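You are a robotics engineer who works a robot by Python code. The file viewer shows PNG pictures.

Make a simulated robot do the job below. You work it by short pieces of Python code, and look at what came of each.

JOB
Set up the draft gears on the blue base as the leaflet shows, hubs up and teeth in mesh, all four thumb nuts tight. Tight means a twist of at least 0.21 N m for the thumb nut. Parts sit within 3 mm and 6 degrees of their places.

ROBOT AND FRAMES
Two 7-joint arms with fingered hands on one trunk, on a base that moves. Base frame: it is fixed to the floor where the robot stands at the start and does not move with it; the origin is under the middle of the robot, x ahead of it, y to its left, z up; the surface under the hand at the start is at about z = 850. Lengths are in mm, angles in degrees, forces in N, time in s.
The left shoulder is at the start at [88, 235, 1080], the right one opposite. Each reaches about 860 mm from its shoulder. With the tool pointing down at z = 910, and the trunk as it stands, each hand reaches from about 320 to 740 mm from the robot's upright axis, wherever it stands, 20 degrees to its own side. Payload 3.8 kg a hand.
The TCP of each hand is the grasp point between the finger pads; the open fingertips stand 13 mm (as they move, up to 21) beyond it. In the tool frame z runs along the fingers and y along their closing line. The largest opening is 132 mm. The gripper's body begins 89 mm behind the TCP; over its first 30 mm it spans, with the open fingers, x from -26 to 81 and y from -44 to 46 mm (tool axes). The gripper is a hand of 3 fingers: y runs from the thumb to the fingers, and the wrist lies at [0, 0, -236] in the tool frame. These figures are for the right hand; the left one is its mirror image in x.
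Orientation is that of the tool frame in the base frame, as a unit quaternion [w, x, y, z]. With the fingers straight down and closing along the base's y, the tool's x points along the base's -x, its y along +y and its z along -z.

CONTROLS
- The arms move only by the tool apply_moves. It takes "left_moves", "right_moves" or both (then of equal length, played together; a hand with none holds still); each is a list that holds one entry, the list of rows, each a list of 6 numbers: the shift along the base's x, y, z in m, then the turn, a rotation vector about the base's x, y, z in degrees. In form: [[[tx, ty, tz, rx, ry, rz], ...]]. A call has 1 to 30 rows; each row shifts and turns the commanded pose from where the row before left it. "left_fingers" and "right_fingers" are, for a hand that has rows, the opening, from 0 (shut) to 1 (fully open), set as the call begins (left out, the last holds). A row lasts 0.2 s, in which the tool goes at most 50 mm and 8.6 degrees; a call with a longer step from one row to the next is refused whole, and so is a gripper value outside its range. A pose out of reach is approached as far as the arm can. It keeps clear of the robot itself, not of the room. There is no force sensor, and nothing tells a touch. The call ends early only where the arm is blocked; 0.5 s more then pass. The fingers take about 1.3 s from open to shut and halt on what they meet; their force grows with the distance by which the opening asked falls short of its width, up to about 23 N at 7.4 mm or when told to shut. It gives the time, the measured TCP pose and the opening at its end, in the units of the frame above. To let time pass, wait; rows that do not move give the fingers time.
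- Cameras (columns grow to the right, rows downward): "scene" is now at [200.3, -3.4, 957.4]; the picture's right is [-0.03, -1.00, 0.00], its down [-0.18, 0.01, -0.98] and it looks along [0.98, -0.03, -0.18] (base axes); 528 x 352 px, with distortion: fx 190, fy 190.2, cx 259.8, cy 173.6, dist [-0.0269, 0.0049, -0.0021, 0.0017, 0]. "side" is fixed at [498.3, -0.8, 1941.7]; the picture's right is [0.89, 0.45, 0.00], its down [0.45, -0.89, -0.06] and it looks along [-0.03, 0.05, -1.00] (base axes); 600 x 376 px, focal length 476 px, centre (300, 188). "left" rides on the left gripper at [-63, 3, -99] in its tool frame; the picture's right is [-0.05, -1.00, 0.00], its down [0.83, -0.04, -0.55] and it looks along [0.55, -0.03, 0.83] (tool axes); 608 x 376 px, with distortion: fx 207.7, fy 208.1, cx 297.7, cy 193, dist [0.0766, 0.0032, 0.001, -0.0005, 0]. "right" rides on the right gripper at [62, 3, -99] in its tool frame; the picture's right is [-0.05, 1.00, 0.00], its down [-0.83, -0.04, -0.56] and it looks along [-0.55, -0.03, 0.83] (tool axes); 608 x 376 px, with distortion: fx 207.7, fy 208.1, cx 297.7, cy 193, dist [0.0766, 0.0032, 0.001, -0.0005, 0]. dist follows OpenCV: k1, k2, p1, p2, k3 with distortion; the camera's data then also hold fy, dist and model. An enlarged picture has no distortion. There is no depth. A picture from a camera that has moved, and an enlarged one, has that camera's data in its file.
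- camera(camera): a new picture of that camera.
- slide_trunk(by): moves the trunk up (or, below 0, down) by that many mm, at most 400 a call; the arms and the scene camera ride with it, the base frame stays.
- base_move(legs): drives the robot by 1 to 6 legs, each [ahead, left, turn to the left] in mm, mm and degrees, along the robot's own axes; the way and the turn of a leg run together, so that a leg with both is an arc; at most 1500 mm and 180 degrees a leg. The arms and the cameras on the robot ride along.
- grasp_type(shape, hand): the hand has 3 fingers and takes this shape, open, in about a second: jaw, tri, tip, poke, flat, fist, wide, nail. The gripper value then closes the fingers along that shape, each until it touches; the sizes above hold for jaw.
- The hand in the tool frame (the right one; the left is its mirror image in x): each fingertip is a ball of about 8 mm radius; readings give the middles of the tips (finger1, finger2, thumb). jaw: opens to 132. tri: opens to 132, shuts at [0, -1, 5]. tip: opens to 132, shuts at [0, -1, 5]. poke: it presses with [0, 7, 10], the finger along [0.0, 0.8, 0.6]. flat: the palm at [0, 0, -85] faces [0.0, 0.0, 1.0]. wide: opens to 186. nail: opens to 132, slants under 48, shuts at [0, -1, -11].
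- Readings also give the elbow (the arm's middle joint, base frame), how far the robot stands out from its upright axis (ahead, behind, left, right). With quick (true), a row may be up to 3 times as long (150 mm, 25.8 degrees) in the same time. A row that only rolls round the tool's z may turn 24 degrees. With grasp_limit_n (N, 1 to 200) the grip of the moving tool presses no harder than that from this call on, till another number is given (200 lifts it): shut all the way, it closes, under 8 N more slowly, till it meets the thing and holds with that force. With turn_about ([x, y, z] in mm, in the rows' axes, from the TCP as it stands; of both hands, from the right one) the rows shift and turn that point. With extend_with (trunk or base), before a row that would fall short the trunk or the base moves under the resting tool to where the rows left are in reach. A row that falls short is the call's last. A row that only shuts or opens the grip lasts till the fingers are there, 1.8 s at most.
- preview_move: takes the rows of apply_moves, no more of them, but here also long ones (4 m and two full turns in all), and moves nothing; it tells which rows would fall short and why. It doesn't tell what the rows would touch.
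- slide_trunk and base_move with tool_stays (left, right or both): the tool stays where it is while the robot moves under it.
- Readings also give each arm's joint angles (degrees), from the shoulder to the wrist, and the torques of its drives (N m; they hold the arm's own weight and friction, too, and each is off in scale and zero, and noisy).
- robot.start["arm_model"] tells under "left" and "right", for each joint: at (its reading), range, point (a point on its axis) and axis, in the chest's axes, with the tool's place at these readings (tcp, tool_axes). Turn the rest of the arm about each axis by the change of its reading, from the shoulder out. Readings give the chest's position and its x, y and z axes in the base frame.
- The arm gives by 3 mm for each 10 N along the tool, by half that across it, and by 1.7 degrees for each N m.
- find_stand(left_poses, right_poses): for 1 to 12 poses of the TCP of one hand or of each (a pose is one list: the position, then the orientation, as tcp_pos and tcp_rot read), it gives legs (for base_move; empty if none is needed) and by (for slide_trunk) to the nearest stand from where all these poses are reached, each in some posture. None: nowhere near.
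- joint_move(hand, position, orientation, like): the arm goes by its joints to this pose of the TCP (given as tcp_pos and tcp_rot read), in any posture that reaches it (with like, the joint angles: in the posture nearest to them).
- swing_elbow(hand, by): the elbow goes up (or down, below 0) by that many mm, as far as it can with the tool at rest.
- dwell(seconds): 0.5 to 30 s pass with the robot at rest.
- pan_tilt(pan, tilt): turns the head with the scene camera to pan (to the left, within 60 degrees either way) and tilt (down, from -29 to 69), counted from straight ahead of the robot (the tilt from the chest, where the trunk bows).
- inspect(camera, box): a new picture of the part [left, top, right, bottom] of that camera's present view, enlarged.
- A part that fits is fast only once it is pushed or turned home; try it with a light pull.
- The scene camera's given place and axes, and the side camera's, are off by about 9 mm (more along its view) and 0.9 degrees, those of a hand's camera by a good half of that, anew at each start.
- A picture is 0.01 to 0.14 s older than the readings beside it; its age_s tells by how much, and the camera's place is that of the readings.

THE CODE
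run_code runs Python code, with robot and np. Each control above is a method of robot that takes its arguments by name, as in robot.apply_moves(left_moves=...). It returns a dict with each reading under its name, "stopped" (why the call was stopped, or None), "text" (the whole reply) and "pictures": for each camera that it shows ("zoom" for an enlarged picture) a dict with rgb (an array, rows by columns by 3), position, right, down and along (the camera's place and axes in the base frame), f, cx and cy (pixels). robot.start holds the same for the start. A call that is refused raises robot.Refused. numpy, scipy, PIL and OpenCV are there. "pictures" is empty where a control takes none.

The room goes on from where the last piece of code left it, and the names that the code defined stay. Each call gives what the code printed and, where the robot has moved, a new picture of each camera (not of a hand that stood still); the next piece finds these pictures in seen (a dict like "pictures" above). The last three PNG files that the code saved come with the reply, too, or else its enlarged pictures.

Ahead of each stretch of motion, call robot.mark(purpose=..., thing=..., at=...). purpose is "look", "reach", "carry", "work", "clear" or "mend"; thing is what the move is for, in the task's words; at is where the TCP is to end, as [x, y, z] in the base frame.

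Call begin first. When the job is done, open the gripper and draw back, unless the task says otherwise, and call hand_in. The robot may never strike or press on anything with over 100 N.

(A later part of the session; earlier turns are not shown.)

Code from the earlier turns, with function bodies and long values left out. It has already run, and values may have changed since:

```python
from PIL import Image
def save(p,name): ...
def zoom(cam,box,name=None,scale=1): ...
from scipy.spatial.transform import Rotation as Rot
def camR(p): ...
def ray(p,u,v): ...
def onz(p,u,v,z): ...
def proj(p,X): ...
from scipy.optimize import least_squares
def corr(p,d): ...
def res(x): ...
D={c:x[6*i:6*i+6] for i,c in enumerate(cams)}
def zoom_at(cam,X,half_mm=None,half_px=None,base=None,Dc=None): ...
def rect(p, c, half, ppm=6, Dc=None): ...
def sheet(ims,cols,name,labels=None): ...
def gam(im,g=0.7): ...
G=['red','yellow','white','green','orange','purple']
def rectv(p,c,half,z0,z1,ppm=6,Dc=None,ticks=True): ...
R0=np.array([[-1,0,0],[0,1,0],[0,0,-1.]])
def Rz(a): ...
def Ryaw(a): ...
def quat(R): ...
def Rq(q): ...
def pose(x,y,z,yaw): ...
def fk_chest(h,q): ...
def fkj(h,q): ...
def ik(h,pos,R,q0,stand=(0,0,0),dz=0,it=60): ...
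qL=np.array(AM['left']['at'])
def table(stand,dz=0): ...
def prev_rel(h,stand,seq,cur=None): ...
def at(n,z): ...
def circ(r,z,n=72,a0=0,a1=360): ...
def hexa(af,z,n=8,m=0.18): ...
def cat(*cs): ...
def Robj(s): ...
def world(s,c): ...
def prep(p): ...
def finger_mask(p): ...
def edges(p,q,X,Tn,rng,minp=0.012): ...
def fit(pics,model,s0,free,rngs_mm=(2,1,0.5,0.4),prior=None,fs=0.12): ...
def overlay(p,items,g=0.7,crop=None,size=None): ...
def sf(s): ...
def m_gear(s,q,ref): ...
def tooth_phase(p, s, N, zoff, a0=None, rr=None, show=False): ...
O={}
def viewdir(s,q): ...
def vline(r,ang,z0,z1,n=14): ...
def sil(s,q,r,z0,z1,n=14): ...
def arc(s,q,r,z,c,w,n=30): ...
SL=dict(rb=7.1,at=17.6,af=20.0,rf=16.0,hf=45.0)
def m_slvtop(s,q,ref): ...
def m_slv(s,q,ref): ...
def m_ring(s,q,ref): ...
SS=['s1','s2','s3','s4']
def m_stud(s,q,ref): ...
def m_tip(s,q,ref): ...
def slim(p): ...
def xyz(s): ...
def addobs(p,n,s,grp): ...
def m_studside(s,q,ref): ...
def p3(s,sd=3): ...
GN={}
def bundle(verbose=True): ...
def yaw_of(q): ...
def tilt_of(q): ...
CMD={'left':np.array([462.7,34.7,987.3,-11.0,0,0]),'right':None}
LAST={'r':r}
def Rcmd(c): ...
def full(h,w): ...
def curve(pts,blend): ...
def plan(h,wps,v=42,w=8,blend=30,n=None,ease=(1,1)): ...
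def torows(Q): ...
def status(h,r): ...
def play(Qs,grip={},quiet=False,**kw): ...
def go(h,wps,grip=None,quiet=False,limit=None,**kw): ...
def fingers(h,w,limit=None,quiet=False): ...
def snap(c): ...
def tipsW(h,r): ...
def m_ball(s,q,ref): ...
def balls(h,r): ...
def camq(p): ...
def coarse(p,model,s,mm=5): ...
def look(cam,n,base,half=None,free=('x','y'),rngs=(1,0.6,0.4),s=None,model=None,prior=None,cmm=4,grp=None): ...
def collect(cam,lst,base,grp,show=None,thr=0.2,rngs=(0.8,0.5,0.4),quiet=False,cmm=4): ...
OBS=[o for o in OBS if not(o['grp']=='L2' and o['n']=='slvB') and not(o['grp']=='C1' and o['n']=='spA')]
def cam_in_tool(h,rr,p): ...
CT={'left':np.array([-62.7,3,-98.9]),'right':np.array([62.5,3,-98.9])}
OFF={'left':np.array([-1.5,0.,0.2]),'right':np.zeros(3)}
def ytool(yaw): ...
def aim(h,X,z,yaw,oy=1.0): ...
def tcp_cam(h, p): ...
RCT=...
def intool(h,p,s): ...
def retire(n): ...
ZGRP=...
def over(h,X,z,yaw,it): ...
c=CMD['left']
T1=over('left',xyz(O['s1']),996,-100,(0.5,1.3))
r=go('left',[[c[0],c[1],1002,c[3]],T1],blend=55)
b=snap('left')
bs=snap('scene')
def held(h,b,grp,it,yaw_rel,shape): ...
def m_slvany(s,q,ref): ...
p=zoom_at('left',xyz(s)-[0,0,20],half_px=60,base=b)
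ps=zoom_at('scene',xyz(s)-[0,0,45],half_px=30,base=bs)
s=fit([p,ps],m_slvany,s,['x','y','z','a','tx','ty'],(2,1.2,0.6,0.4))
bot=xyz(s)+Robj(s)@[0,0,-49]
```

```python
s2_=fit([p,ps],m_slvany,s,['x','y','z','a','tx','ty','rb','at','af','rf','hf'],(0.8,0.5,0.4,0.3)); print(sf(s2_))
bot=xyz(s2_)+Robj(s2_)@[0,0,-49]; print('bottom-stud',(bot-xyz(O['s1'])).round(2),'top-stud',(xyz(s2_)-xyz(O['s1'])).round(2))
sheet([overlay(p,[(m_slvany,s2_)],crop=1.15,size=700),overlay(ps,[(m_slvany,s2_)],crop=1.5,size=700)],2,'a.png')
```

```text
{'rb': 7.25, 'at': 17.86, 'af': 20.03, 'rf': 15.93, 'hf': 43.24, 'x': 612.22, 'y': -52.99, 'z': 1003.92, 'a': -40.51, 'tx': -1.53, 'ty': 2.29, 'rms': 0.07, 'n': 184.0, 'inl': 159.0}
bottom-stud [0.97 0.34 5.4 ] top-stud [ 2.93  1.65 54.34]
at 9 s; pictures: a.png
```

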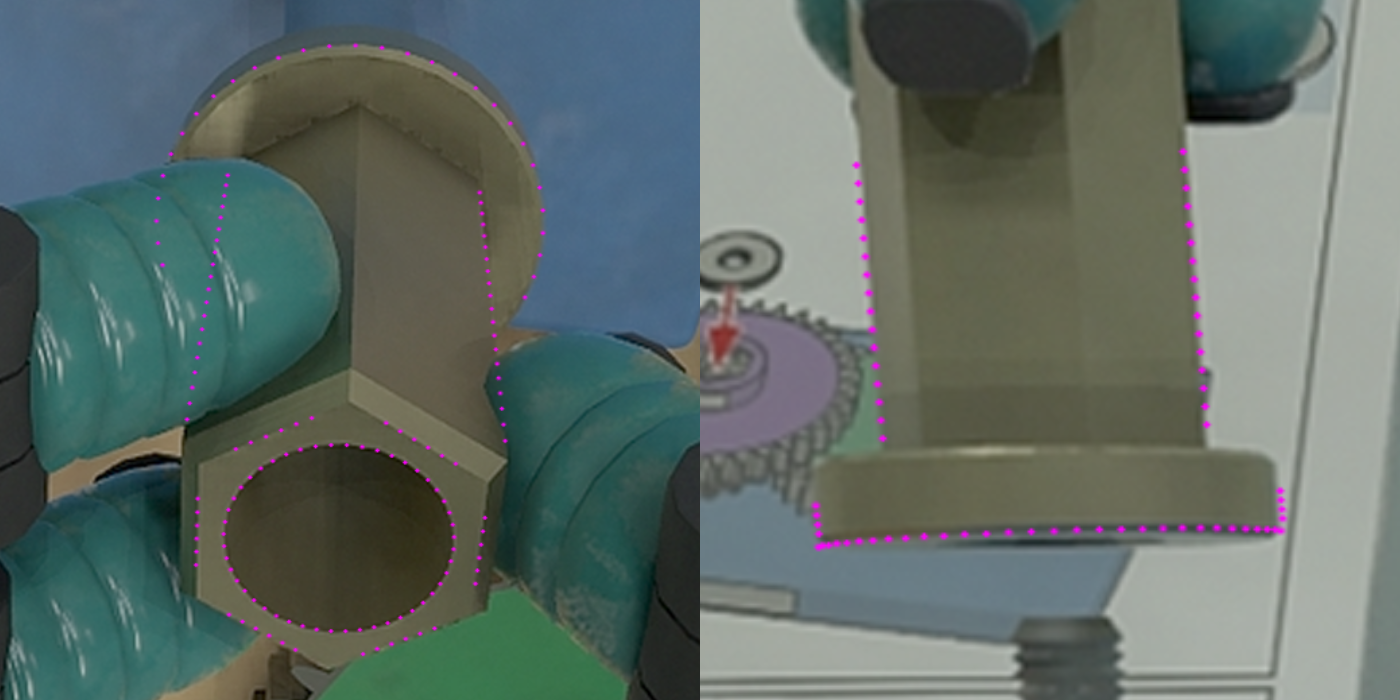

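```python
SL.update(rb=7.25,at=17.9,af=20.0,rf=15.95,hf=43.3)
for n in ['slvA','slvC','slvD']: O[n].update(SL)
def decomp(R,yaw0):
    z=-R[:,2]; ax=np.cross([0,0,1.],z); a=np.arcsin(np.linalg.norm(ax)); rv=ax/(np.linalg.norm(ax)+1e-12)*a
    Ry=Rot.from_rotvec(rv).as_matrix().T@R@R0.T; y=np.degrees(np.arctan2(Ry[1,0],Ry[0,0])); y=yaw0+(y-yaw0+180)%360-180
    return y,np.degrees(rv[0]),np.degrees(rv[1])
def cmd_for(h,tcp,s,X,a=None,c0=None,k=1.0):
    # command that brings the held part (now at pose s) to place X, upright, at angle a
    c0=CMD[h] if c0 is None else c0
    Rd=Robj(dict(a=s.get('a',0) if a is None else a,tx=(1-k)*s.get('tx',0),ty=(1-k)*s.get('ty',0)))@Robj(s).T
    tn=np.array(X)+Rd@(tcp-xyz(s)); dy=0 if a is None else a-s.get('a',0)
    return np.r_[c0[:3]+tn-tcp,decomp(Rd@Rcmd(c0),c0[3]+dy)]
s=s2_; tcp=tcp_cam('left',p)[0]; X=xyz(O['s1']); c0=CMD['left'].copy()
W=[cmd_for('left',tcp,s,[X[0],X[1],z]) for z in (992,972)]; print(np.round(W,2))
r=go('left',W,v=12,blend=3)
bs=snap('scene'); ps=zoom_at('scene',[X[0],X[1],945],half_px=30,base=bs); ps['grp']='C4'
b=snap('left'); p=zoom_at('left',[X[0],X[1],955],half_px=60,base=b)
se=dict(s,x=X[0],y=X[1],z=972,tx=0,ty=0)
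sheet([overlay(p,[(m_slvany,se),(m_stud,O['s1'])],crop=1.2,size=650),overlay(ps,[(m_slvany,se),(m_stud,O['s1'])],crop=1.3,size=650)],2,'a.png')
```

```text
[[ 606.15  -56.06  983.83 -100.      1.53   -2.29]
 [ 606.15  -56.06  963.83 -100.      1.53   -2.29]]
left t=10.0 cmd=[606.1, -56.1, 963.8, -100.0, 1.5, -2.3] err=[-0.9, -0.2, -0.2] rot=[-0.09, 0.21, 0.1] w=13.6 tips=[[-11.5, 11.8, 4.3], [12.0, 14.2, 4.9], [-0.1, -13.9, 3.4]] q=[120.7, 47.8, -70.5, 80.1, -83.5, 100.0, -119.1] tq=[15.57, 3.0, 5.7, -0.05, 0.03, -0.02, 0.23] stop=None
at 10 s; pictures: scene, left, side, a.png
```

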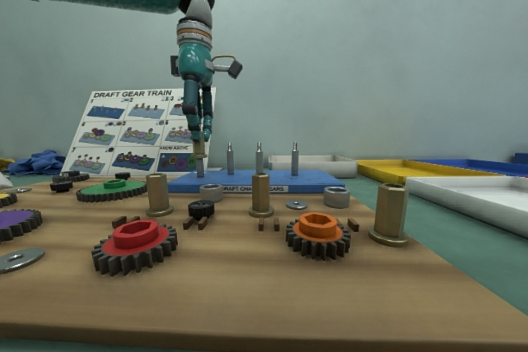

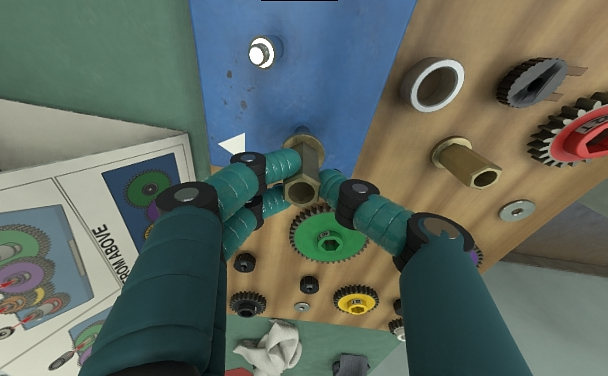

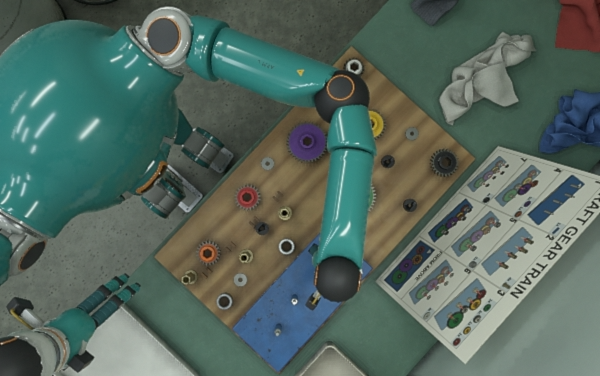

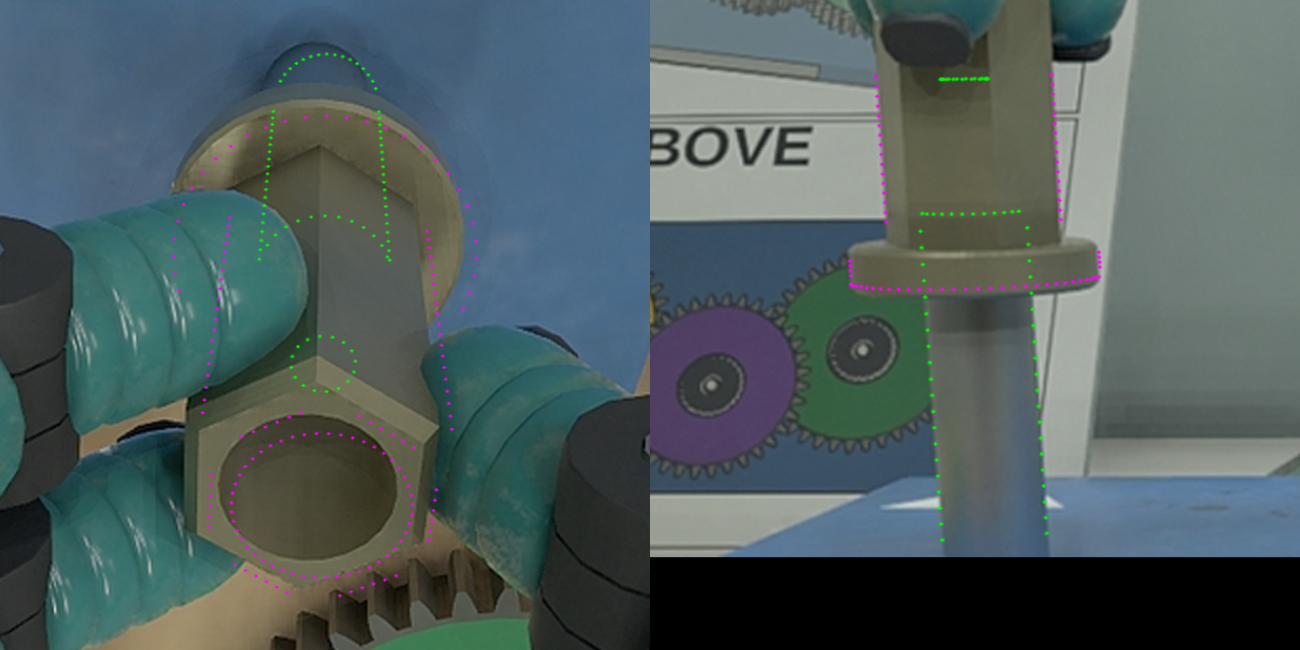

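```python
Wd=W[1].copy(); Wd[2]+=932.6-972-0.3
r=go('left',[Wd],v=16)
robot.mark(purpose='clear',thing='sleeve',at=[606,-56,975])
r=fingers('left',44)
bs=snap('scene'); ps=zoom_at('scene',[X[0],X[1],915],half_px=30,base=bs); ps['grp']='C4'
se=dict(s,x=X[0],y=X[1],z=932.6,tx=0,ty=0)
Image.fromarray(overlay(ps,[(m_slvany,se),(m_stud,O['s1'])],crop=1.4,size=650)).save('a.png')
robot.mark(purpose='reach',thing='sleeve',at=[472,-12,907])
c=CMD['left']; g=aim('left',xyz(O['slvA']),907,-82.8)
r=go('left',[[c[0],c[1],985,c[3],c[4],c[5]],[g[0],g[1],965,g[3]],g],blend=[14,28])
r=fingers('left',0)
```

```text
left t=11.4 cmd=[606.1, -56.1, 924.1, -100.0, 1.5, -2.3] err=[0.1, 0.8, -0.2] rot=[-0.09, 0.21, 0.1] w=13.5 tips=[[-11.5, 11.8, 4.3], [12.0, 14.2, 4.9], [-0.1, -13.9, 3.4]] q=[117.1, 47.8, -71.6, 82.2, -85.8, 96.6, -118.2] tq=[17.24, 2.35, 6.12, -0.18, 0.03, -0.03, 0.15] stop=None
left t=12.7 cmd=[606.1, -56.1, 924.1, -100.0, 1.5, -2.3] err=[0.2, 0.9, 0.4] rot=[-0.09, 0.21, 0.1] w=43.8 tips=[[-12.5, 30.5, 4.7], [11.6, 30.8, 4.4], [0.4, -29.7, 3.7]] q=[117.2, 47.8, -71.6, 82.2, -85.8, 96.7, -118.3] tq=[16.28, 2.37, 5.58, -0.45, 0.0, -0.08, 0.14] stop=None
left t=14.7 cmd=[472.1, -11.9, 906.9, -82.8, 0.0, 0.0] err=[0.0, -1.0, -0.4] rot=[0.08, 0.09, -0.14] w=43.8 tips=[[-12.5, 30.5, 4.7], [11.6, 30.8, 4.4], [-0.3, -30.3, 4.4]] q=[114.5, 61.6, -70.4, 118.0, -79.7, 91.6, -79.3] tq=[12.81, 1.62, 5.38, -0.65, -0.03, -0.14, 0.07] stop=None
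left t=16.4 cmd=[472.1, -11.9, 906.9, -82.8, 0.0, 0.0] err=[0.5, -1.0, -0.1] rot=[0.08, 0.09, -0.14] w=14.9 tips=[[-12.6, 14.6, 6.5], [12.2, 13.7, 4.2], [0.8, -17.8, 3.6]] q=[114.6, 61.6, -70.3, 117.9, -79.7, 91.6, -79.4] tq=[12.94, 1.58, 5.39, -0.38, 0.12, -0.16, 0.16] stop=None
at 16 s; pictures: scene, left, side, a.png
```

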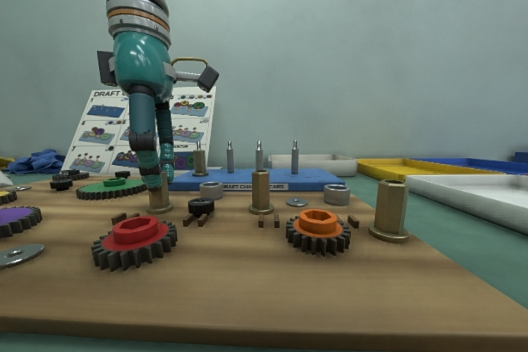

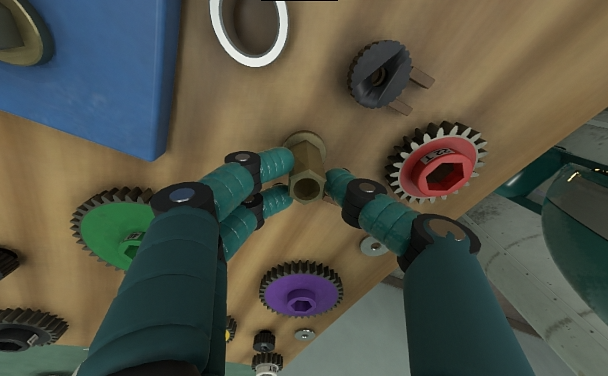

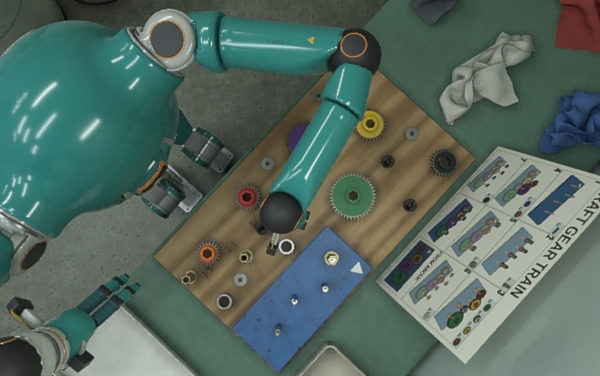

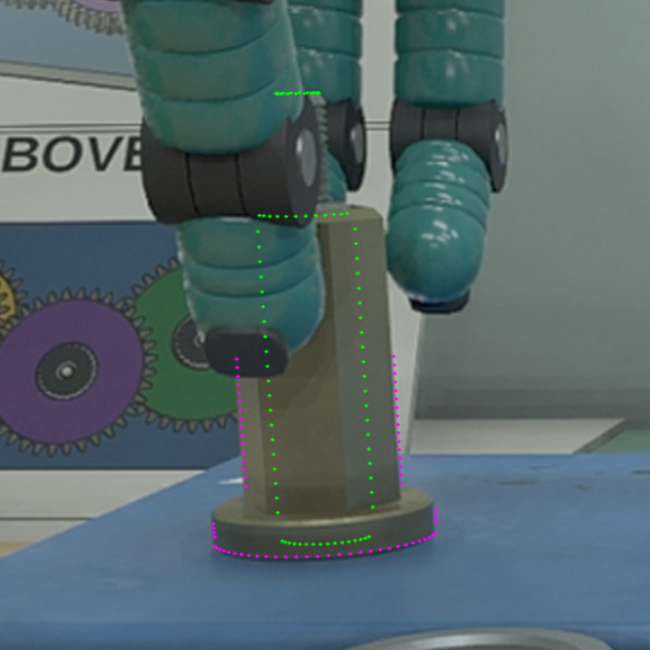

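```python
retire('slvA'); OFF['left']=np.array([-0.3,-0.2,0.0])
cnt=[10]
def localize(cam,b,lst,show=None,quiet=True,cmm=None):
    cnt[0]+=1; grp=cam[0].upper()+str(cnt[0]) if cam!='scene' else 'C'+str(cnt[0]); n0=len(OBS)
    if cam=='scene': collect(cam,lst,b,grp,show=show,quiet=quiet,cmm=0,rngs=(1,0.6,0.4))
    else: collect(cam,lst,b,grp,show=show,quiet=quiet,cmm=3 if cmm is None else cmm)
    ob=OBS[n0:]
    def f(g):
        GN[grp]=g; r=[]
        for o in ob:
            q=camq(dict(o['p'],grp=grp)); X=xyz(O[o['n']]); dep=(X-q['position'])@q['along']; r+=list((proj(q,X)[0]-o['uv'])*dep/q['f']/0.1)
        return np.r_[r,g/([0.6]*3+[0.1]*3)]
    so=least_squares(f,np.zeros(6),loss='soft_l1',f_scale=1.5); e=f(so.x)[:-6].reshape(-1,2)*0.1
    bad=[o for o,x in zip(ob,e) if np.abs(x).max()>0.5]
    for o in bad: OBS[:]=[x for x in OBS if x is not o]
    print(grp,so.x.round(2),{o['n']:round(float(np.abs(x).max()),2) for o,x in zip(ob,e)})
    return grp
def meas_sleeve(h,stud,lms,slms,yaw_rel,it=(0,1.5,-8.5)):
    b=snap(h); bs=snap('scene'); g=localize(h,b,lms); gs=localize('scene',bs,slms)
    s=held(h,b,g,it,yaw_rel,SL)
    p=zoom_at(h,xyz(s)-[0,0,20],half_px=60,base=b); p['grp']=g
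    ps=zoom_at('scene',xyz(s)-[0,0,45],half_px=30,base=bs); ps['grp']=gs
    s=coarse(p,m_slvtop,s,4); s=fit([p],m_slvtop,s,['x','y','a'],(0.8,0.5))
    s=fit([p,ps],m_slvany,s,['x','y','z','a','tx','ty'],(2,1.2,0.6,0.4)); print(sf(s))
    bot=xyz(s)+Robj(s)@[0,0,-49]; tcp=tcp_cam(h,p)[0]
    print('bottom-stud',(bot-xyz(O[stud])).round(2),'in tool',intool(h,p,s)[0].round(2),'tcp-cmd',(tcp-CMD[h][:3]).round(2))
    sheet([overlay(p,[(m_slvany,s),(m_stud,O[stud])],crop=1.2,size=550),overlay(ps,[(m_slvany,s),(m_stud,O[stud])],crop=1.1,size=550)],2,'a.png')
    return s,tcp
robot.mark(purpose='carry',thing='sleeve',at=[622,-116,925])
c=CMD['left']; T1=over('left',xyz(O['s2']),997,-90,(0.3,1.5))
r=go('left',[[c[0],c[1],1003,c[3]],T1],blend=55)
s,tcp=meas_sleeve('left','s2',['s1','s3','spA','nutD','red','slvC','washB','yellow','nutB','green','washC'],['slvC','slvD','red','orange','s1','s2','s3','s4'],60)
```

```text
left t=18.5 cmd=[621.2, -115.8, 997.0, -90.0, 0.0, 0.0] err=[-2.0, 0.7, -0.6] rot=[0.32, 0.49, 0.32] w=13.1 tips=[[-11.5, 13.4, 6.2], [12.8, 10.3, 3.8], [0.0, -14.2, 2.9]] q=[127.6, 35.8, -71.1, 59.6, -81.4, 103.4, -115.3] tq=[17.66, 3.56, 4.69, 0.24, -0.02, -0.22, 0.12] stop=None
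L11 [-0.32  0.21  0.53  0.    0.21  0.01] {'s1': 0.09, 's3': 0.09, 'spA': 0.03, 'nutD': 0.07, 'red': 0.01, 'slvC': 0.04, 'yellow': 0.02, 'nutB': 0.04, 'green': 0.05, 'washC': 0.01}
C12 [ 0.22 -0.02 -0.07  0.    0.   -0.05] {'slvC': 0.01, 'slvD': 0.01, 'red': 0.02, 'orange': 0.02, 's2': 0.1, 's3': 0.03, 's4': 0.05}
{'rb': 7.25, 'at': 17.9, 'af': 20.0, 'rf': 15.95, 'hf': 43.3, 'x': 622.55, 'y': -114.79, 'z': 1003.43, 'a': -31.23, 'tx': -1.24, 'ty': 3.43, 'rms': 0.09, 'n': 187.0, 'inl': 157.0}
bottom-stud [-2.77 -0.12  4.96] in tool [-0.03  2.78 -7.9 ] tcp-cmd [-1.49  1.1  -1.44]
at 19 s; pictures: scene, left, side, a.png
```

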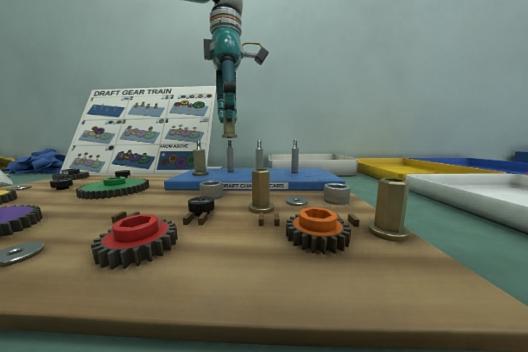

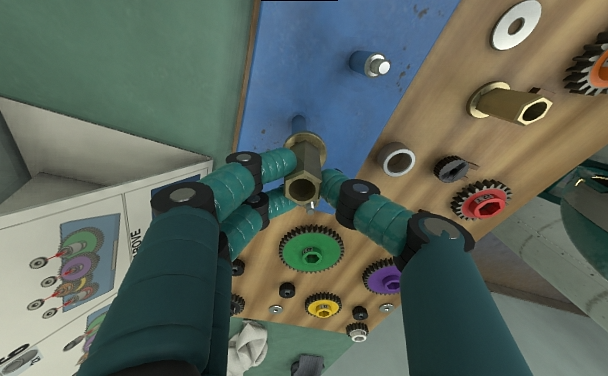

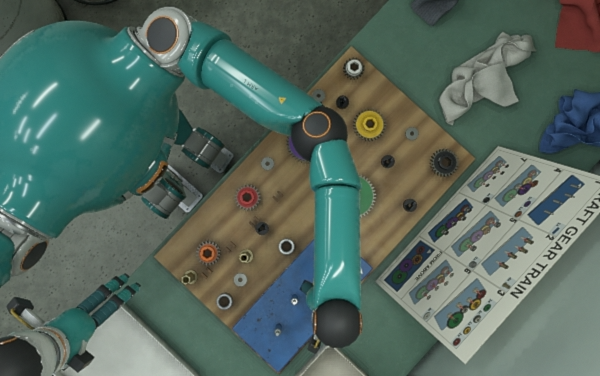

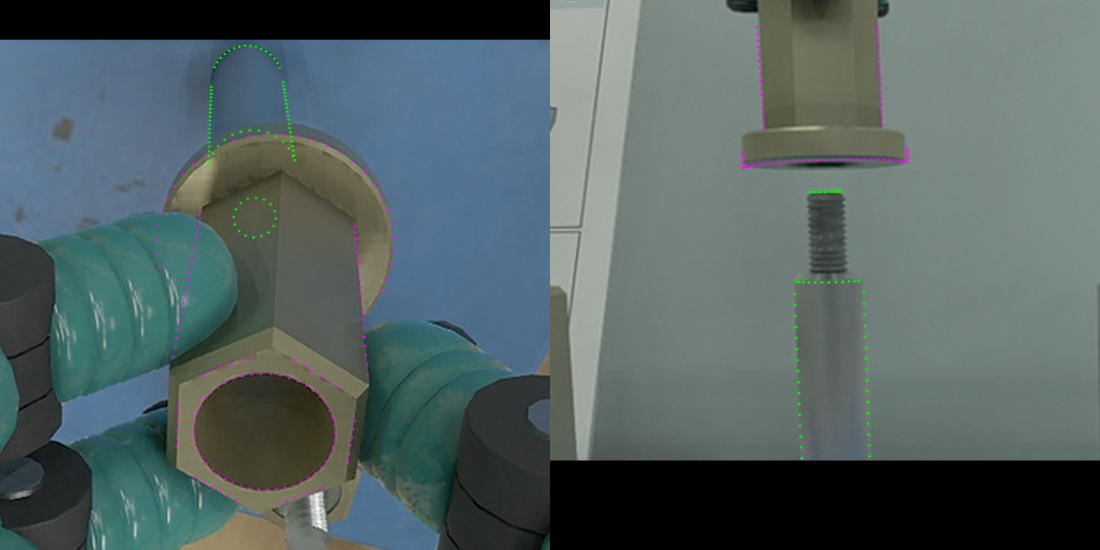

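```python
X=xyz(O['s2'])
W=[cmd_for('left',tcp,s,[X[0],X[1],z]) for z in (999.5,986)]
r=go('left',W,v=10,blend=2)
s,tcp=meas_sleeve('left','s2',['s1','s3','spA','nutD','red','slvC','washB','yellow','nutB','green','washC'],['slvC','slvD','red','orange','s1','s3','s4'],59,it=(0,2.8,-7.9))
```

```text
left t=19.6 cmd=[621.5, -116.6, 979.4, -90.0, 1.2, -3.4] err=[-2.0, -0.2, -0.3] rot=[0.13, 0.1, 0.25] w=13.1 tips=[[-11.5, 13.4, 6.2], [12.8, 10.3, 3.8], [0.0, -14.2, 2.9]] q=[126.5, 36.7, -72.3, 64.9, -84.4, 100.6, -112.2] tq=[17.44, 3.76, 5.08, -0.55, 0.0, -0.17, 0.17] stop=None
L13 [-0.22  0.24  0.   -0.04  0.1  -0.06] {'s1': 0.1, 's3': 0.1, 'spA': 0.03, 'nutD': 0.06, 'red': 0.02, 'slvC': 0.03, 'yellow': 0.03, 'nutB': 0.05, 'green': 0.07, 'washC': 0.04}
C14 [ 0.12 -0.08 -0.08  0.01  0.   -0.03] {'slvC': 0.01, 'slvD': 0.01, 'red': 0.01, 'orange': 0.02, 's3': 0.02, 's4': 0.02}
{'rb': 7.25, 'at': 17.9, 'af': 20.0, 'rf': 15.95, 'hf': 43.3, 'x': 623.36, 'y': -116.89, 'z': 987.59, 'a': -30.89, 'tx': 0.61, 'ty': -0.53, 'rms': 0.08, 'n': 183.0, 'inl': 169.0}
bottom-stud [  1.41  -0.63 -10.97] in tool [-0.35  2.7  -8.36] tcp-cmd [-0.38  0.26 -0.32]
at 20 s; pictures: scene, left, side, a.png
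```

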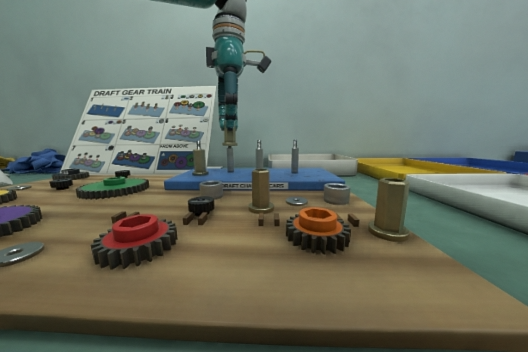

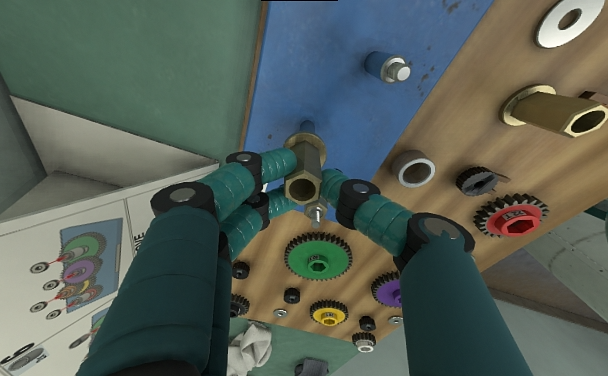

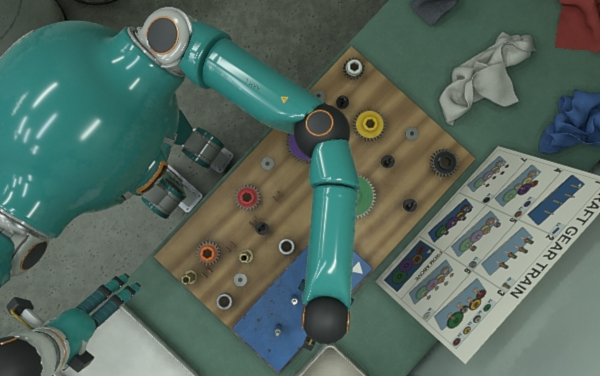

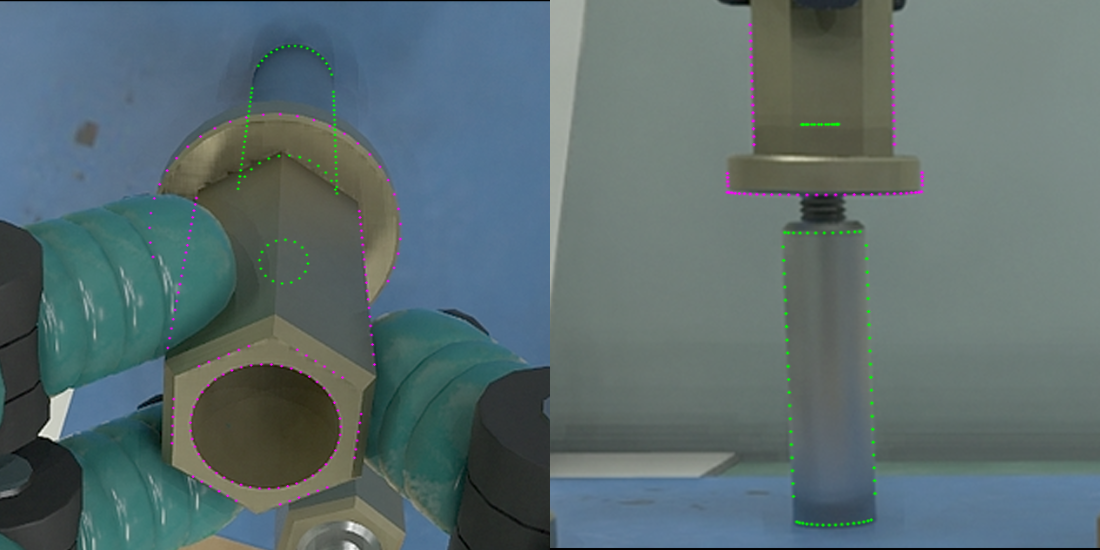

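```python
W=[cmd_for('left',tcp,s,[X[0],X[1],z]) for z in (985,975,932.4)]
Q1=plan('left',W[:2],v=5,blend=1,ease=(1,0)); CMD0=CMD['left'].copy(); CMD['left']=Q1[-1].copy(); Q2=plan('left',W[2:],v=14,ease=(1,1)); CMD['left']=CMD0
r=play({'left':np.vstack([Q1,Q2[1:]])})
bs=snap('scene'); ps=zoom_at('scene',[X[0],X[1],915],half_px=30,base=bs)
se=dict(s,x=X[0],y=X[1],z=932.6,tx=0,ty=0)
Image.fromarray(overlay(ps,[(m_slvany,se),(m_stud,O['s2'])],crop=1.4,size=500)).save('a.png')
```

```text
left t=21.8 cmd=[620.5, -115.5, 924.2, -90.0, 0.6, -2.9] err=[-0.7, -0.1, 0.3] rot=[0.1, 0.22, 0.15] w=13.2 tips=[[-11.5, 13.4, 6.2], [12.8, 10.3, 3.8], [0.0, -14.2, 2.9]] q=[121.1, 37.6, -74.6, 69.2, -85.8, 94.7, -110.5] tq=[17.16, 3.23, 5.48, -0.33, 0.05, -0.23, 0.16] stop=None
at 22 s; pictures: scene, left, side, a.png
```

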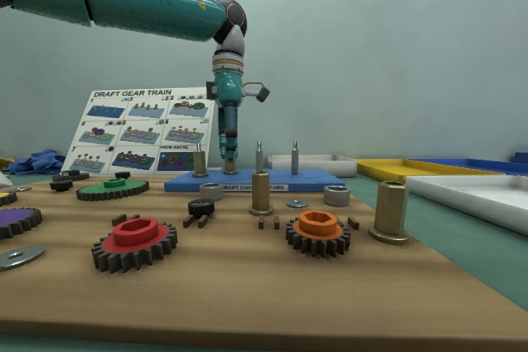

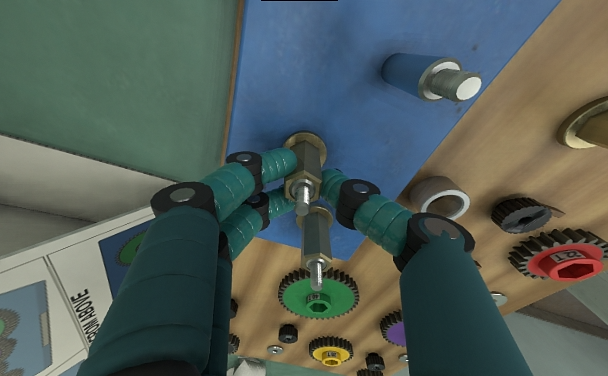

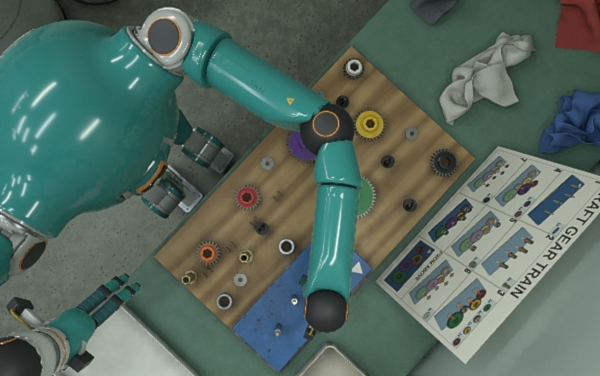

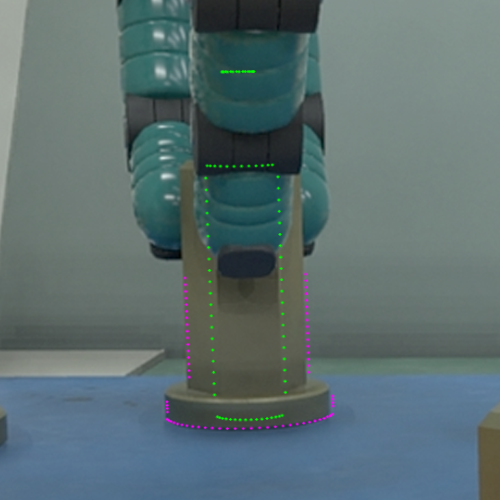

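```python
robot.mark(purpose='clear',thing='sleeve',at=[590,91,945])
r=fingers('left',46,quiet=True)
c=CMD['left']; g=aim('left',xyz(O['green']),945,-90)
r=go('left',[[c[0],c[1],990,c[3],c[4],c[5]],[g[0],g[1]-25,985,g[3]],g],blend=[14,28])
ST=(28,-34,-11.1)
Xc=xyz(O['slvC']); tgt=[Xc[0],Xc[1],1015]
q,e,m=ik('right',tgt,Ryaw(97.3),qL,ST); print(q.round(0),e,m)
robot.mark(purpose='reach',thing='sleeve',at=[438,-137,907])
r=robot.joint_move(hand='right',position=[float(t) for t in tgt],orientation=quat(Ryaw(97.3)),like=[float(t) for t in q]); LAST['r']=r
CMD['right']=np.array(tgt+[97.3,0,0]); print(status('right',r)); print(r['text'][:200])
```

```text
left t=25.3 cmd=[589.8, 90.8, 945.0, -90.0, 0.0, 0.0] err=[-0.8, -1.1, -0.7] rot=[0.16, 0.16, 0.16] w=46.0 tips=[[-11.4, 31.4, 4.6], [11.9, 32.4, 4.3], [0.2, -32.4, 3.3]] q=[112.2, 72.5, -68.5, 98.5, -79.3, 96.7, -116.2] tq=[13.12, 2.13, 5.5, -0.71, 0.08, 0.0, 0.03] stop=None
[139.  51. -80. 104. -63.  91.  65.] 4.3944641265813476e-14 24.239742958965408
Traceback (most recent call last):
  File "code34", line 10, in <module>
    r=robot.joint_move(hand='right',position=[float(t) for t in tgt],orientation=quat(Ryaw(97.3)),like=[float(t) for t in q]); LAST['r']=r
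Refused: it found no way there; nothing moved
at 25 s; pictures: scene, left, side
```

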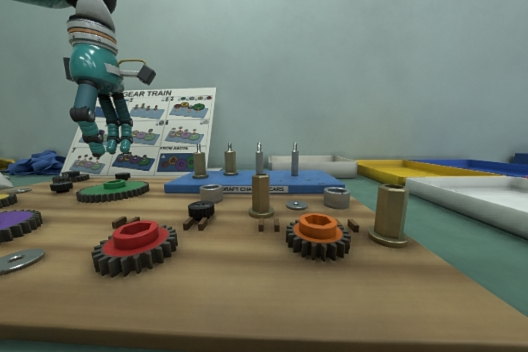

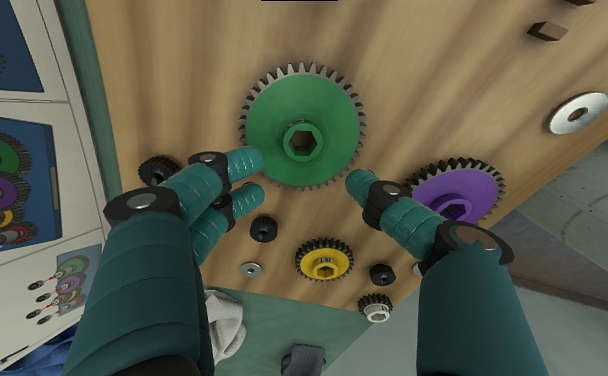

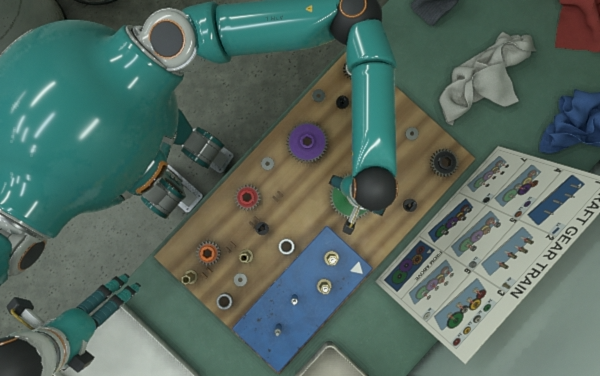

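```python
r=LAST['r']; q0=np.array(r['right_joint angles'])
def fkw(h,q,r):
    cp=np.array(r['chest position']); ca=np.array(r['chest axes']).T
    p,R,J,Pp=fkj(h,q); return cp+ca@p,ca@R,(cp+Pp@ca.T)
def pathinfo(q1):
    Ps=np.array([fkw('right',q0+(q1-q0)*t,r)[0] for t in np.linspace(0,1,21)]); a,b=Ps[0],Ps[-1]
    t=np.clip((Ps-a)@(b-a)/((b-a)@(b-a)),0,1); dev=np.linalg.norm(Ps-a-np.outer(t,b-a),axis=1)
    return round(dev.max()),round(min(a[2],b[2])-Ps[:,2].min()),Ps
d,sk,Ps=pathinfo(q); print(d,sk); print(Ps[::2].round(0))
print(r['right_tcp_pos'],q0)
for tg in ([438,-137,1015],[349,-235,1015],[400,-250,1050],[420,-300,1100],[500,-300,1050],[438,-137,1080]):
    for yaw in (97,37,157):
        for seed in (qL,[60,100,-10,110,-50,100,60],[90,80,-30,110,-60,100,60]):
            qq,e,m=ik('right',tg,Ryaw(yaw),seed,ST,it=25)
            if e<1 and yaw==97: print(tg,yaw,qq.round(0),round(m),pathinfo(qq)[:2])
```

```text
148 0
[[ 297. -292. 1191.]
 [ 302. -348. 1199.]
 [ 310. -391. 1189.]
 [ 327. -414. 1166.]
 [ 354. -413. 1137.]
 [ 385. -387. 1110.]
 [ 413. -341. 1088.]
 [ 432. -283. 1070.]
 [ 440. -222. 1054.]
 [ 439. -171. 1037.]
 [ 438. -137. 1020.]]
[297.7, -291.5, 1191.0] [ 26.8 146.6  41.8 101.2 -26.7 102.1 139. ]
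[438, -137, 1015] 97 [134.  49. -73. 104. -66.  96.  68.] 19 (153, 0)
[438, -137, 1015] 97 [130.  48. -68. 104. -69.  99.  70.] 16 (158, 0)
[438, -137, 1015] 97 [132.  49. -70. 104. -68.  98.  69.] 17 (155, 0)
[349, -235, 1015] 97 [129.  72. -65. 127. -60.  97.  70.] 17 (123, 0)
[349, -235, 1015] 97 [123.  70. -58. 127. -61. 101.  73.] 14 (125, 0)
[349, -235, 1015] 97 [125.  70. -60. 127. -61.  99.  72.] 16 (124, 0)
[400, -250, 1050] 97 [133.  70. -70. 114. -60. 101.  60.] 14 (136, 0)
[400, -250, 1050] 97 [129.  69. -64. 114. -62. 104.  61.] 11 (137, 0)
[400, -250, 1050] 97 [131.  70. -66. 114. -61. 103.  61.] 12 (137, 0)
[420, -300, 1100] 97 [140.  74. -74. 104. -59. 107.  48.] 8 (142, 2)
[420, -300, 1100] 97 [137.  74. -70. 104. -60. 109.  49.] 6 (143, 2)
[420, -300, 1100] 97 [138.  74. -72. 104. -59. 108.  48.] 7 (143, 2)
[500, -300, 1050] 97 [133.  66. -77.  92. -68. 102.  39.] 13 (167, 1)
[500, -300, 1050] 97 [129.  65. -72.  91. -70. 105.  41.] 10 (170, 1)
[500, -300, 1050] 97 [131.  66. -74.  91. -69. 104.  40.] 11 (169, 1)
[438, -137, 1080] 97 [142.  50. -74.  97. -60. 100.  64.] 15 (141, 0)
[438, -137, 1080] 97 [139.  49. -69.  97. -62. 103.  66.] 12 (144, 0)
[438, -137, 1080] 97 [140.  49. -71.  97. -61. 102.  65.] 13 (143, 0)
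at 25 s; pictures: none, as the robot has not moved
```

```python
Xd=xyz(O['slvD']); done=False
for tg,yaw in (([Xd[0],Xd[1],1000],113.7),([Xd[0]+30,Xd[1]-10,1030],113.7),([438,-160,1040],97.3),([400,-250,1050],113.7)):
    for seed in ([60,100,-10,110,-50,100,60],qL):
        qq,e,m=ik('right',tg,Ryaw(yaw),seed,ST,it=20)
        try:
            robot.mark(purpose='reach',thing='sleeve',at=[349,-235,907])
            r=robot.joint_move(hand='right',position=[float(t) for t in tg],orientation=quat(Ryaw(yaw)),like=[float(t) for t in qq]); done=True; break
        except robot.Refused as ex: print(tg,qq.round(0),ex)
    if done: break
if done:
    LAST['r']=r; CMD['right']=np.array(list(tg)+[yaw,0,0]); print(status('right',r)); print(r['text'][:200])
```

```text
right t=28.9 cmd=[348.9, -235.1, 1000.0, 113.7, 0.0, 0.0] err=[1.0, 0.5, 0.6] rot=[-0.22, -0.13, -0.03] w=131.9 tips=[[11.8, 74.1, 4.6], [-12.0, 74.3, 5.5], [0.0, -74.6, 3.4]] q=[116.8, 67.6, -52.4, 128.8, -64.1, 103.2, 58.4] tq=[10.51, 3.42, 5.12, -1.89, 0.08, -0.09, 0.04] stop=None
time_s: 28.9
left_tcp_pos: [588.9, 89.6, 944.8]
left_tcp_rot: [-0.001, 0.706, 0.708, 0.001]
left_width: 46.0
left_shape: jaw
left_fingertips: [[-11.4, 31.4, 4.6], [11.9, 32.4, 4.3], [0.2, -32.4, 3.3]]
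at 29 s; pictures: scene, right, side
```

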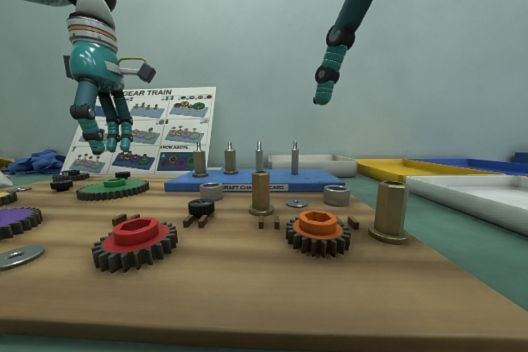

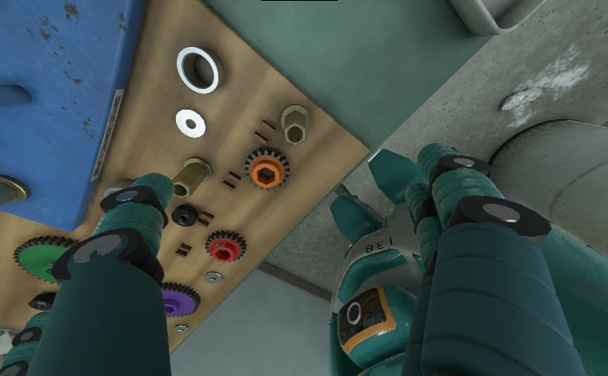

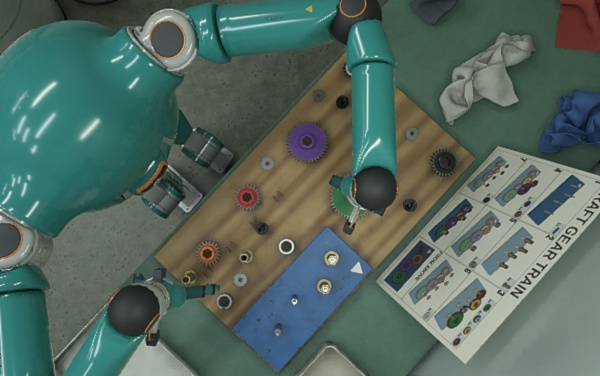

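```python
b=snap('right'); bl=snap('left'); bs=snap('side')
collect('right',['slvD','orange','spB','washC','red','nutD','washB','washD'],b,'R2',show='b.png')
collect('left',['green','yellow','washB','nutB','nutA','washA','white'],bl,'L20')
collect('side',['washD'],bs,'side')
bundle()
print('right',(tcp_cam('right',dict(b,grp='R2'))[0]-CMD['right'][:3]).round(2),'left',(tcp_cam('left',dict(bl,grp='L20'))[0]-CMD['left'][:3]).round(2))
def m_seated(s,q,ref): return hexa(s['at'],0,8,0.2)
def sleeve_angle(p,stud,a0=None,z=932.6):
    X=xyz(O[stud]); best=None
    for a in (range(0,60,6) if a0 is None else [a0]):
        s=fit([p],m_seated,dict(SL,x=X[0],y=X[1],z=z,a=float(a)),['x','y','a'],(0.7,0.5,0.3),prior={'x':(X[0],0.3),'y':(X[1],0.3)})
        if best is None or (s['inl'],-s['rms'])>(best['inl'],-best['rms']): best=s
    return best
ims=[]
for st_ in ('s1','s2'):
    p=zoom_at('side',xyz(O[st_]),half_mm=30,base=bs); s=sleeve_angle(p,st_); print(st_,sf(s),(xyz(s)-xyz(O[st_])).round(2)); ims.append(overlay(p,[(m_seated,s)],crop=2.2,size=350))
sheet(ims,2,'a.png')
print(robot.preview_move(right_moves=[[[0,0,-0.093,0,0,0]]])['text'][:200])
```

```text
right slvD [-2.9 -0.5 -2.8] 0.03; orange [-2.6 -1.4  0.4] 0.05; spB [-2.7 -1.3  0.1] 0.08; washC [-2.4 -1.  -0.6] 0.07; red [-2.5 -1.4  0.5] 0.07; nutD [-2.7 -1.5  0.3] 0.09; washB [ -3.1 -15.4   9. ] 0.16; washD(x) [-2.6 -1.4 -0. ] 0.29
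left green [0.6 0.9 0.4] 0.09; yellow [0.8 0.9 0.6] 0.08; washB [-0.6  1.1 -0.9] 0.08; nutB [ 0.6 -0.1  1.4] 0.06; nutA [0.7 0.8 0.5] 0.10; washA [ 1.   2.1 -0.1] 0.04; white [0.5 1.8 0.1] 0.09
side washD(x) [-0.3  0.2 -0. ] 0.51
rms mm 0.032 big [] b [-0.61 -0.01 -0.07]
side [ 1.15 -1.64 -3.52 -0.16  0.2  -0.05]
scene [ 9.76  4.35 -2.41  0.11  0.39  0.69]
left [-5.19  1.13 -1.08 -0.62  0.03  0.31]
right [ 2.48  0.28  2.09  0.12  0.42 -0.35]
{'L2': [0.68, 0.35, 0.04, 0.11, -0.08, 0.02], 'L20': [-0.15, -0.51, -0.49, -0.05, 0.04, 0.04], 'L3': [-0.44, -0.45, -0.46, 0.01, 0.0, 0.1], 'L4': [0.46, -0.24, -0.02, 0.01, -0.0, -0.04], 'R1': [-0.05, 1.3, -0.05, 0.02, -0.05, 0.08], 'R2': [0.51, 0.19, -0.2, -0.0, -0.04, 0.02], 'left0': [-0.2, 0.3, -0.32, 0.04, 0.01, -0.03], 'right0': [0.34, -0.3, 0.16, 0.02, 0.04, -0.03]}
{'green': [590.4, 90.3, 886.3], 'nutA': [474.6, 270.1, 881.1], 'nutB': [626.5, 195.6, 881.2], 'nutC': [714.3, 129.9, 881.1], 'nutD': [442.4, -66.6, 881.2], 'old_slvA': [472.0, -12.8, 914.2], 'old_slvB': [700.5, 60.1, 914.2], 'orange': [359.9, -169.9, 886.2], 'purple': [443.9, 153.1, 886.3], 'red': [381.0, -19.5, 886.3], 's1': [609.1, -55.2, 949.1], 's2': [622.3, -116.3, 949.1], 's3': [575.5, -168.5, 949.1], 's4': [573.1, -241.1, 949.1], 'slvC': [438.1, -138.1, 914.2], 'slvD': [348.4, -235.8, 914.2], 'spA': [508.9, -77.2, 886.1], 'spB': [441.6, -246.6, 886.1], 'washA': [648.3, 279.7, 868.1], 'washB': [385.7, 69.3, 868.1], 'washC': [450.5, -191.2, 868.1], 'washD': [418.8, 261.6, 868.1], 'white': [462.3, 353.0, 886.2], 'yellow': [552.2, 252.9, 886.2]}
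right [-0.52  1.1   0.32] left [-0.07  0.7  -0.73]
s1 {'rb': 7.25, 'at': 17.9, 'af': 20.0, 'rf': 15.95, 'hf': 43.3, 'x': 608.86, 'y': -54.78, 'z': 932.6, 'a': 21.44, 'rms': 0.05, 'n': 50.0, 'inl': 49.0} [ -0.25   0.37 -16.55]
s2 {'rb': 7.25, 'at': 17.9, 'af': 20.0, 'rf': 15.95, 'hf': 43.3, 'x': 622.21, 'y': -116.29, 'z': 932.6, 'a': 28.17, 'rms': 0.03, 'n': 50.0, 'inl': 50.0} [ -0.08   0.02 -16.54]
every row is in reach
right fingertips at the last pose, as now bent (base frame): [[286.0, -276.0, 902.0], [276.0, -254.0, 902.0], [418.0, -205.0, 903.0]]
at 29 s; pictures: scene, side, b.png, a.png
```

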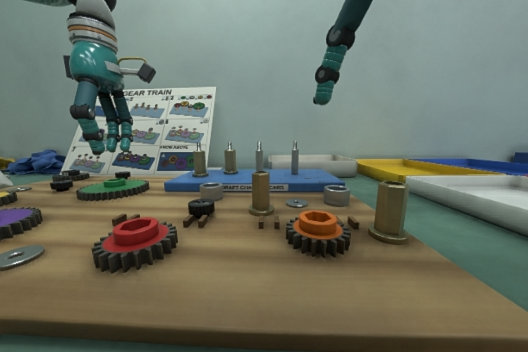

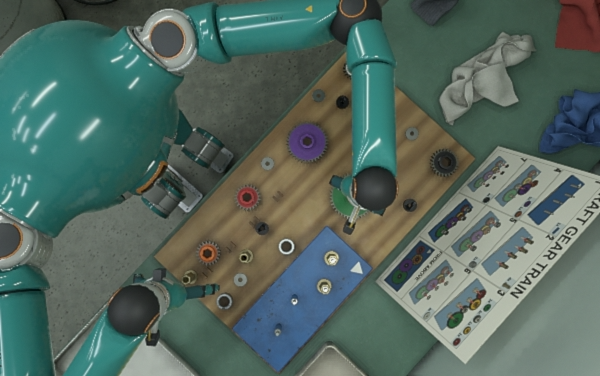

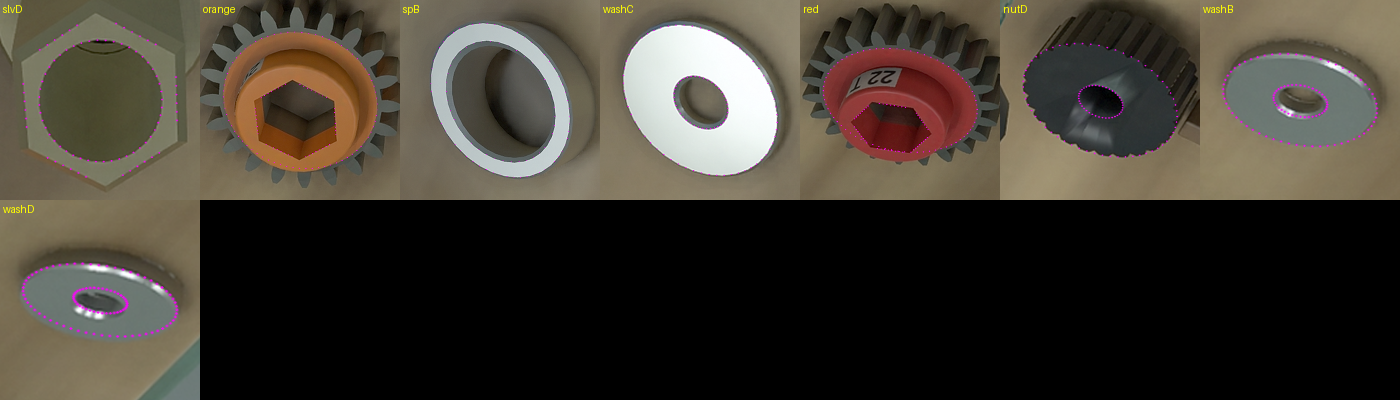

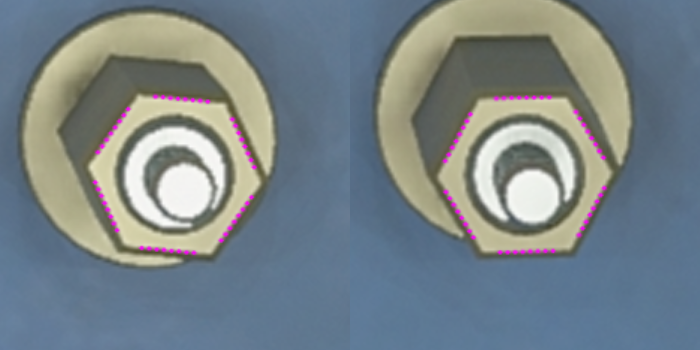

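```python
OFF['right']=np.array([0.2,0.6,0.3]); OFF['left']=np.array([-0.3,0.2,-0.3])
r=go('right',[aim('right',xyz(O['slvD']),906.5,113.7)],grip=44,v=24)
r=fingers('right',0)
b=snap('right'); g=localize('right',b,['orange','spB','washC','red','nutD','slvC'])
p,s=look('right','slvD',b,half=32,free=['x','y','z','a'],prior=p3(O['slvD'],0.5),grp=g); print(sf(s),intool('right',p,s)[0].round(2))
Image.fromarray(overlay(p,[(m_slv,s)]+balls('right',r),crop=1.2,size=600)).save('a.png')
```

```text
right t=30.6 cmd=[349.1, -236.0, 906.2, 113.7, 0.0, 0.0] err=[-0.8, -1.2, 0.6] rot=[0.03, -0.16, -0.29] w=50.3 tips=[[12.0, 30.7, 5.7], [-11.9, 30.7, 5.8], [0.3, -37.3, 4.9]] q=[105.1, 67.0, -57.7, 135.9, -78.3, 96.2, 59.5] tq=[10.73, 4.27, 5.06, -0.73, 0.03, -0.03, -0.02] stop=None
right t=32.7 cmd=[349.1, -236.0, 906.2, 113.7, 0.0, 0.0] err=[-0.8, -1.4, 0.6] rot=[-0.06, -0.1, -0.29] w=12.4 tips=[[12.0, 10.9, 5.0], [-11.8, 11.2, 5.1], [-0.5, -14.6, 2.8]] q=[105.1, 67.0, -57.8, 135.9, -78.4, 96.2, 59.5] tq=[10.92, 3.48, 5.15, -0.99, 0.01, -0.03, 0.0] stop=None
R15 [-0.74  1.51  0.58 -0.05 -0.01  0.07] {'orange': 0.05, 'spB': 0.03, 'washC': 0.03, 'red': 0.05, 'slvC': 0.03}
{'x': 346.37, 'y': -236.05, 'z': 913.87, 'a': -6.36, 'rb': 7.25, 'at': 17.9, 'af': 20.0, 'rf': 15.95, 'hf': 43.3, 'rms': 0.07, 'n': 77.0, 'inl': 77.0} [ 0.49  0.94 -7.46]
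at 33 s; pictures: scene, right, side, a.png
```

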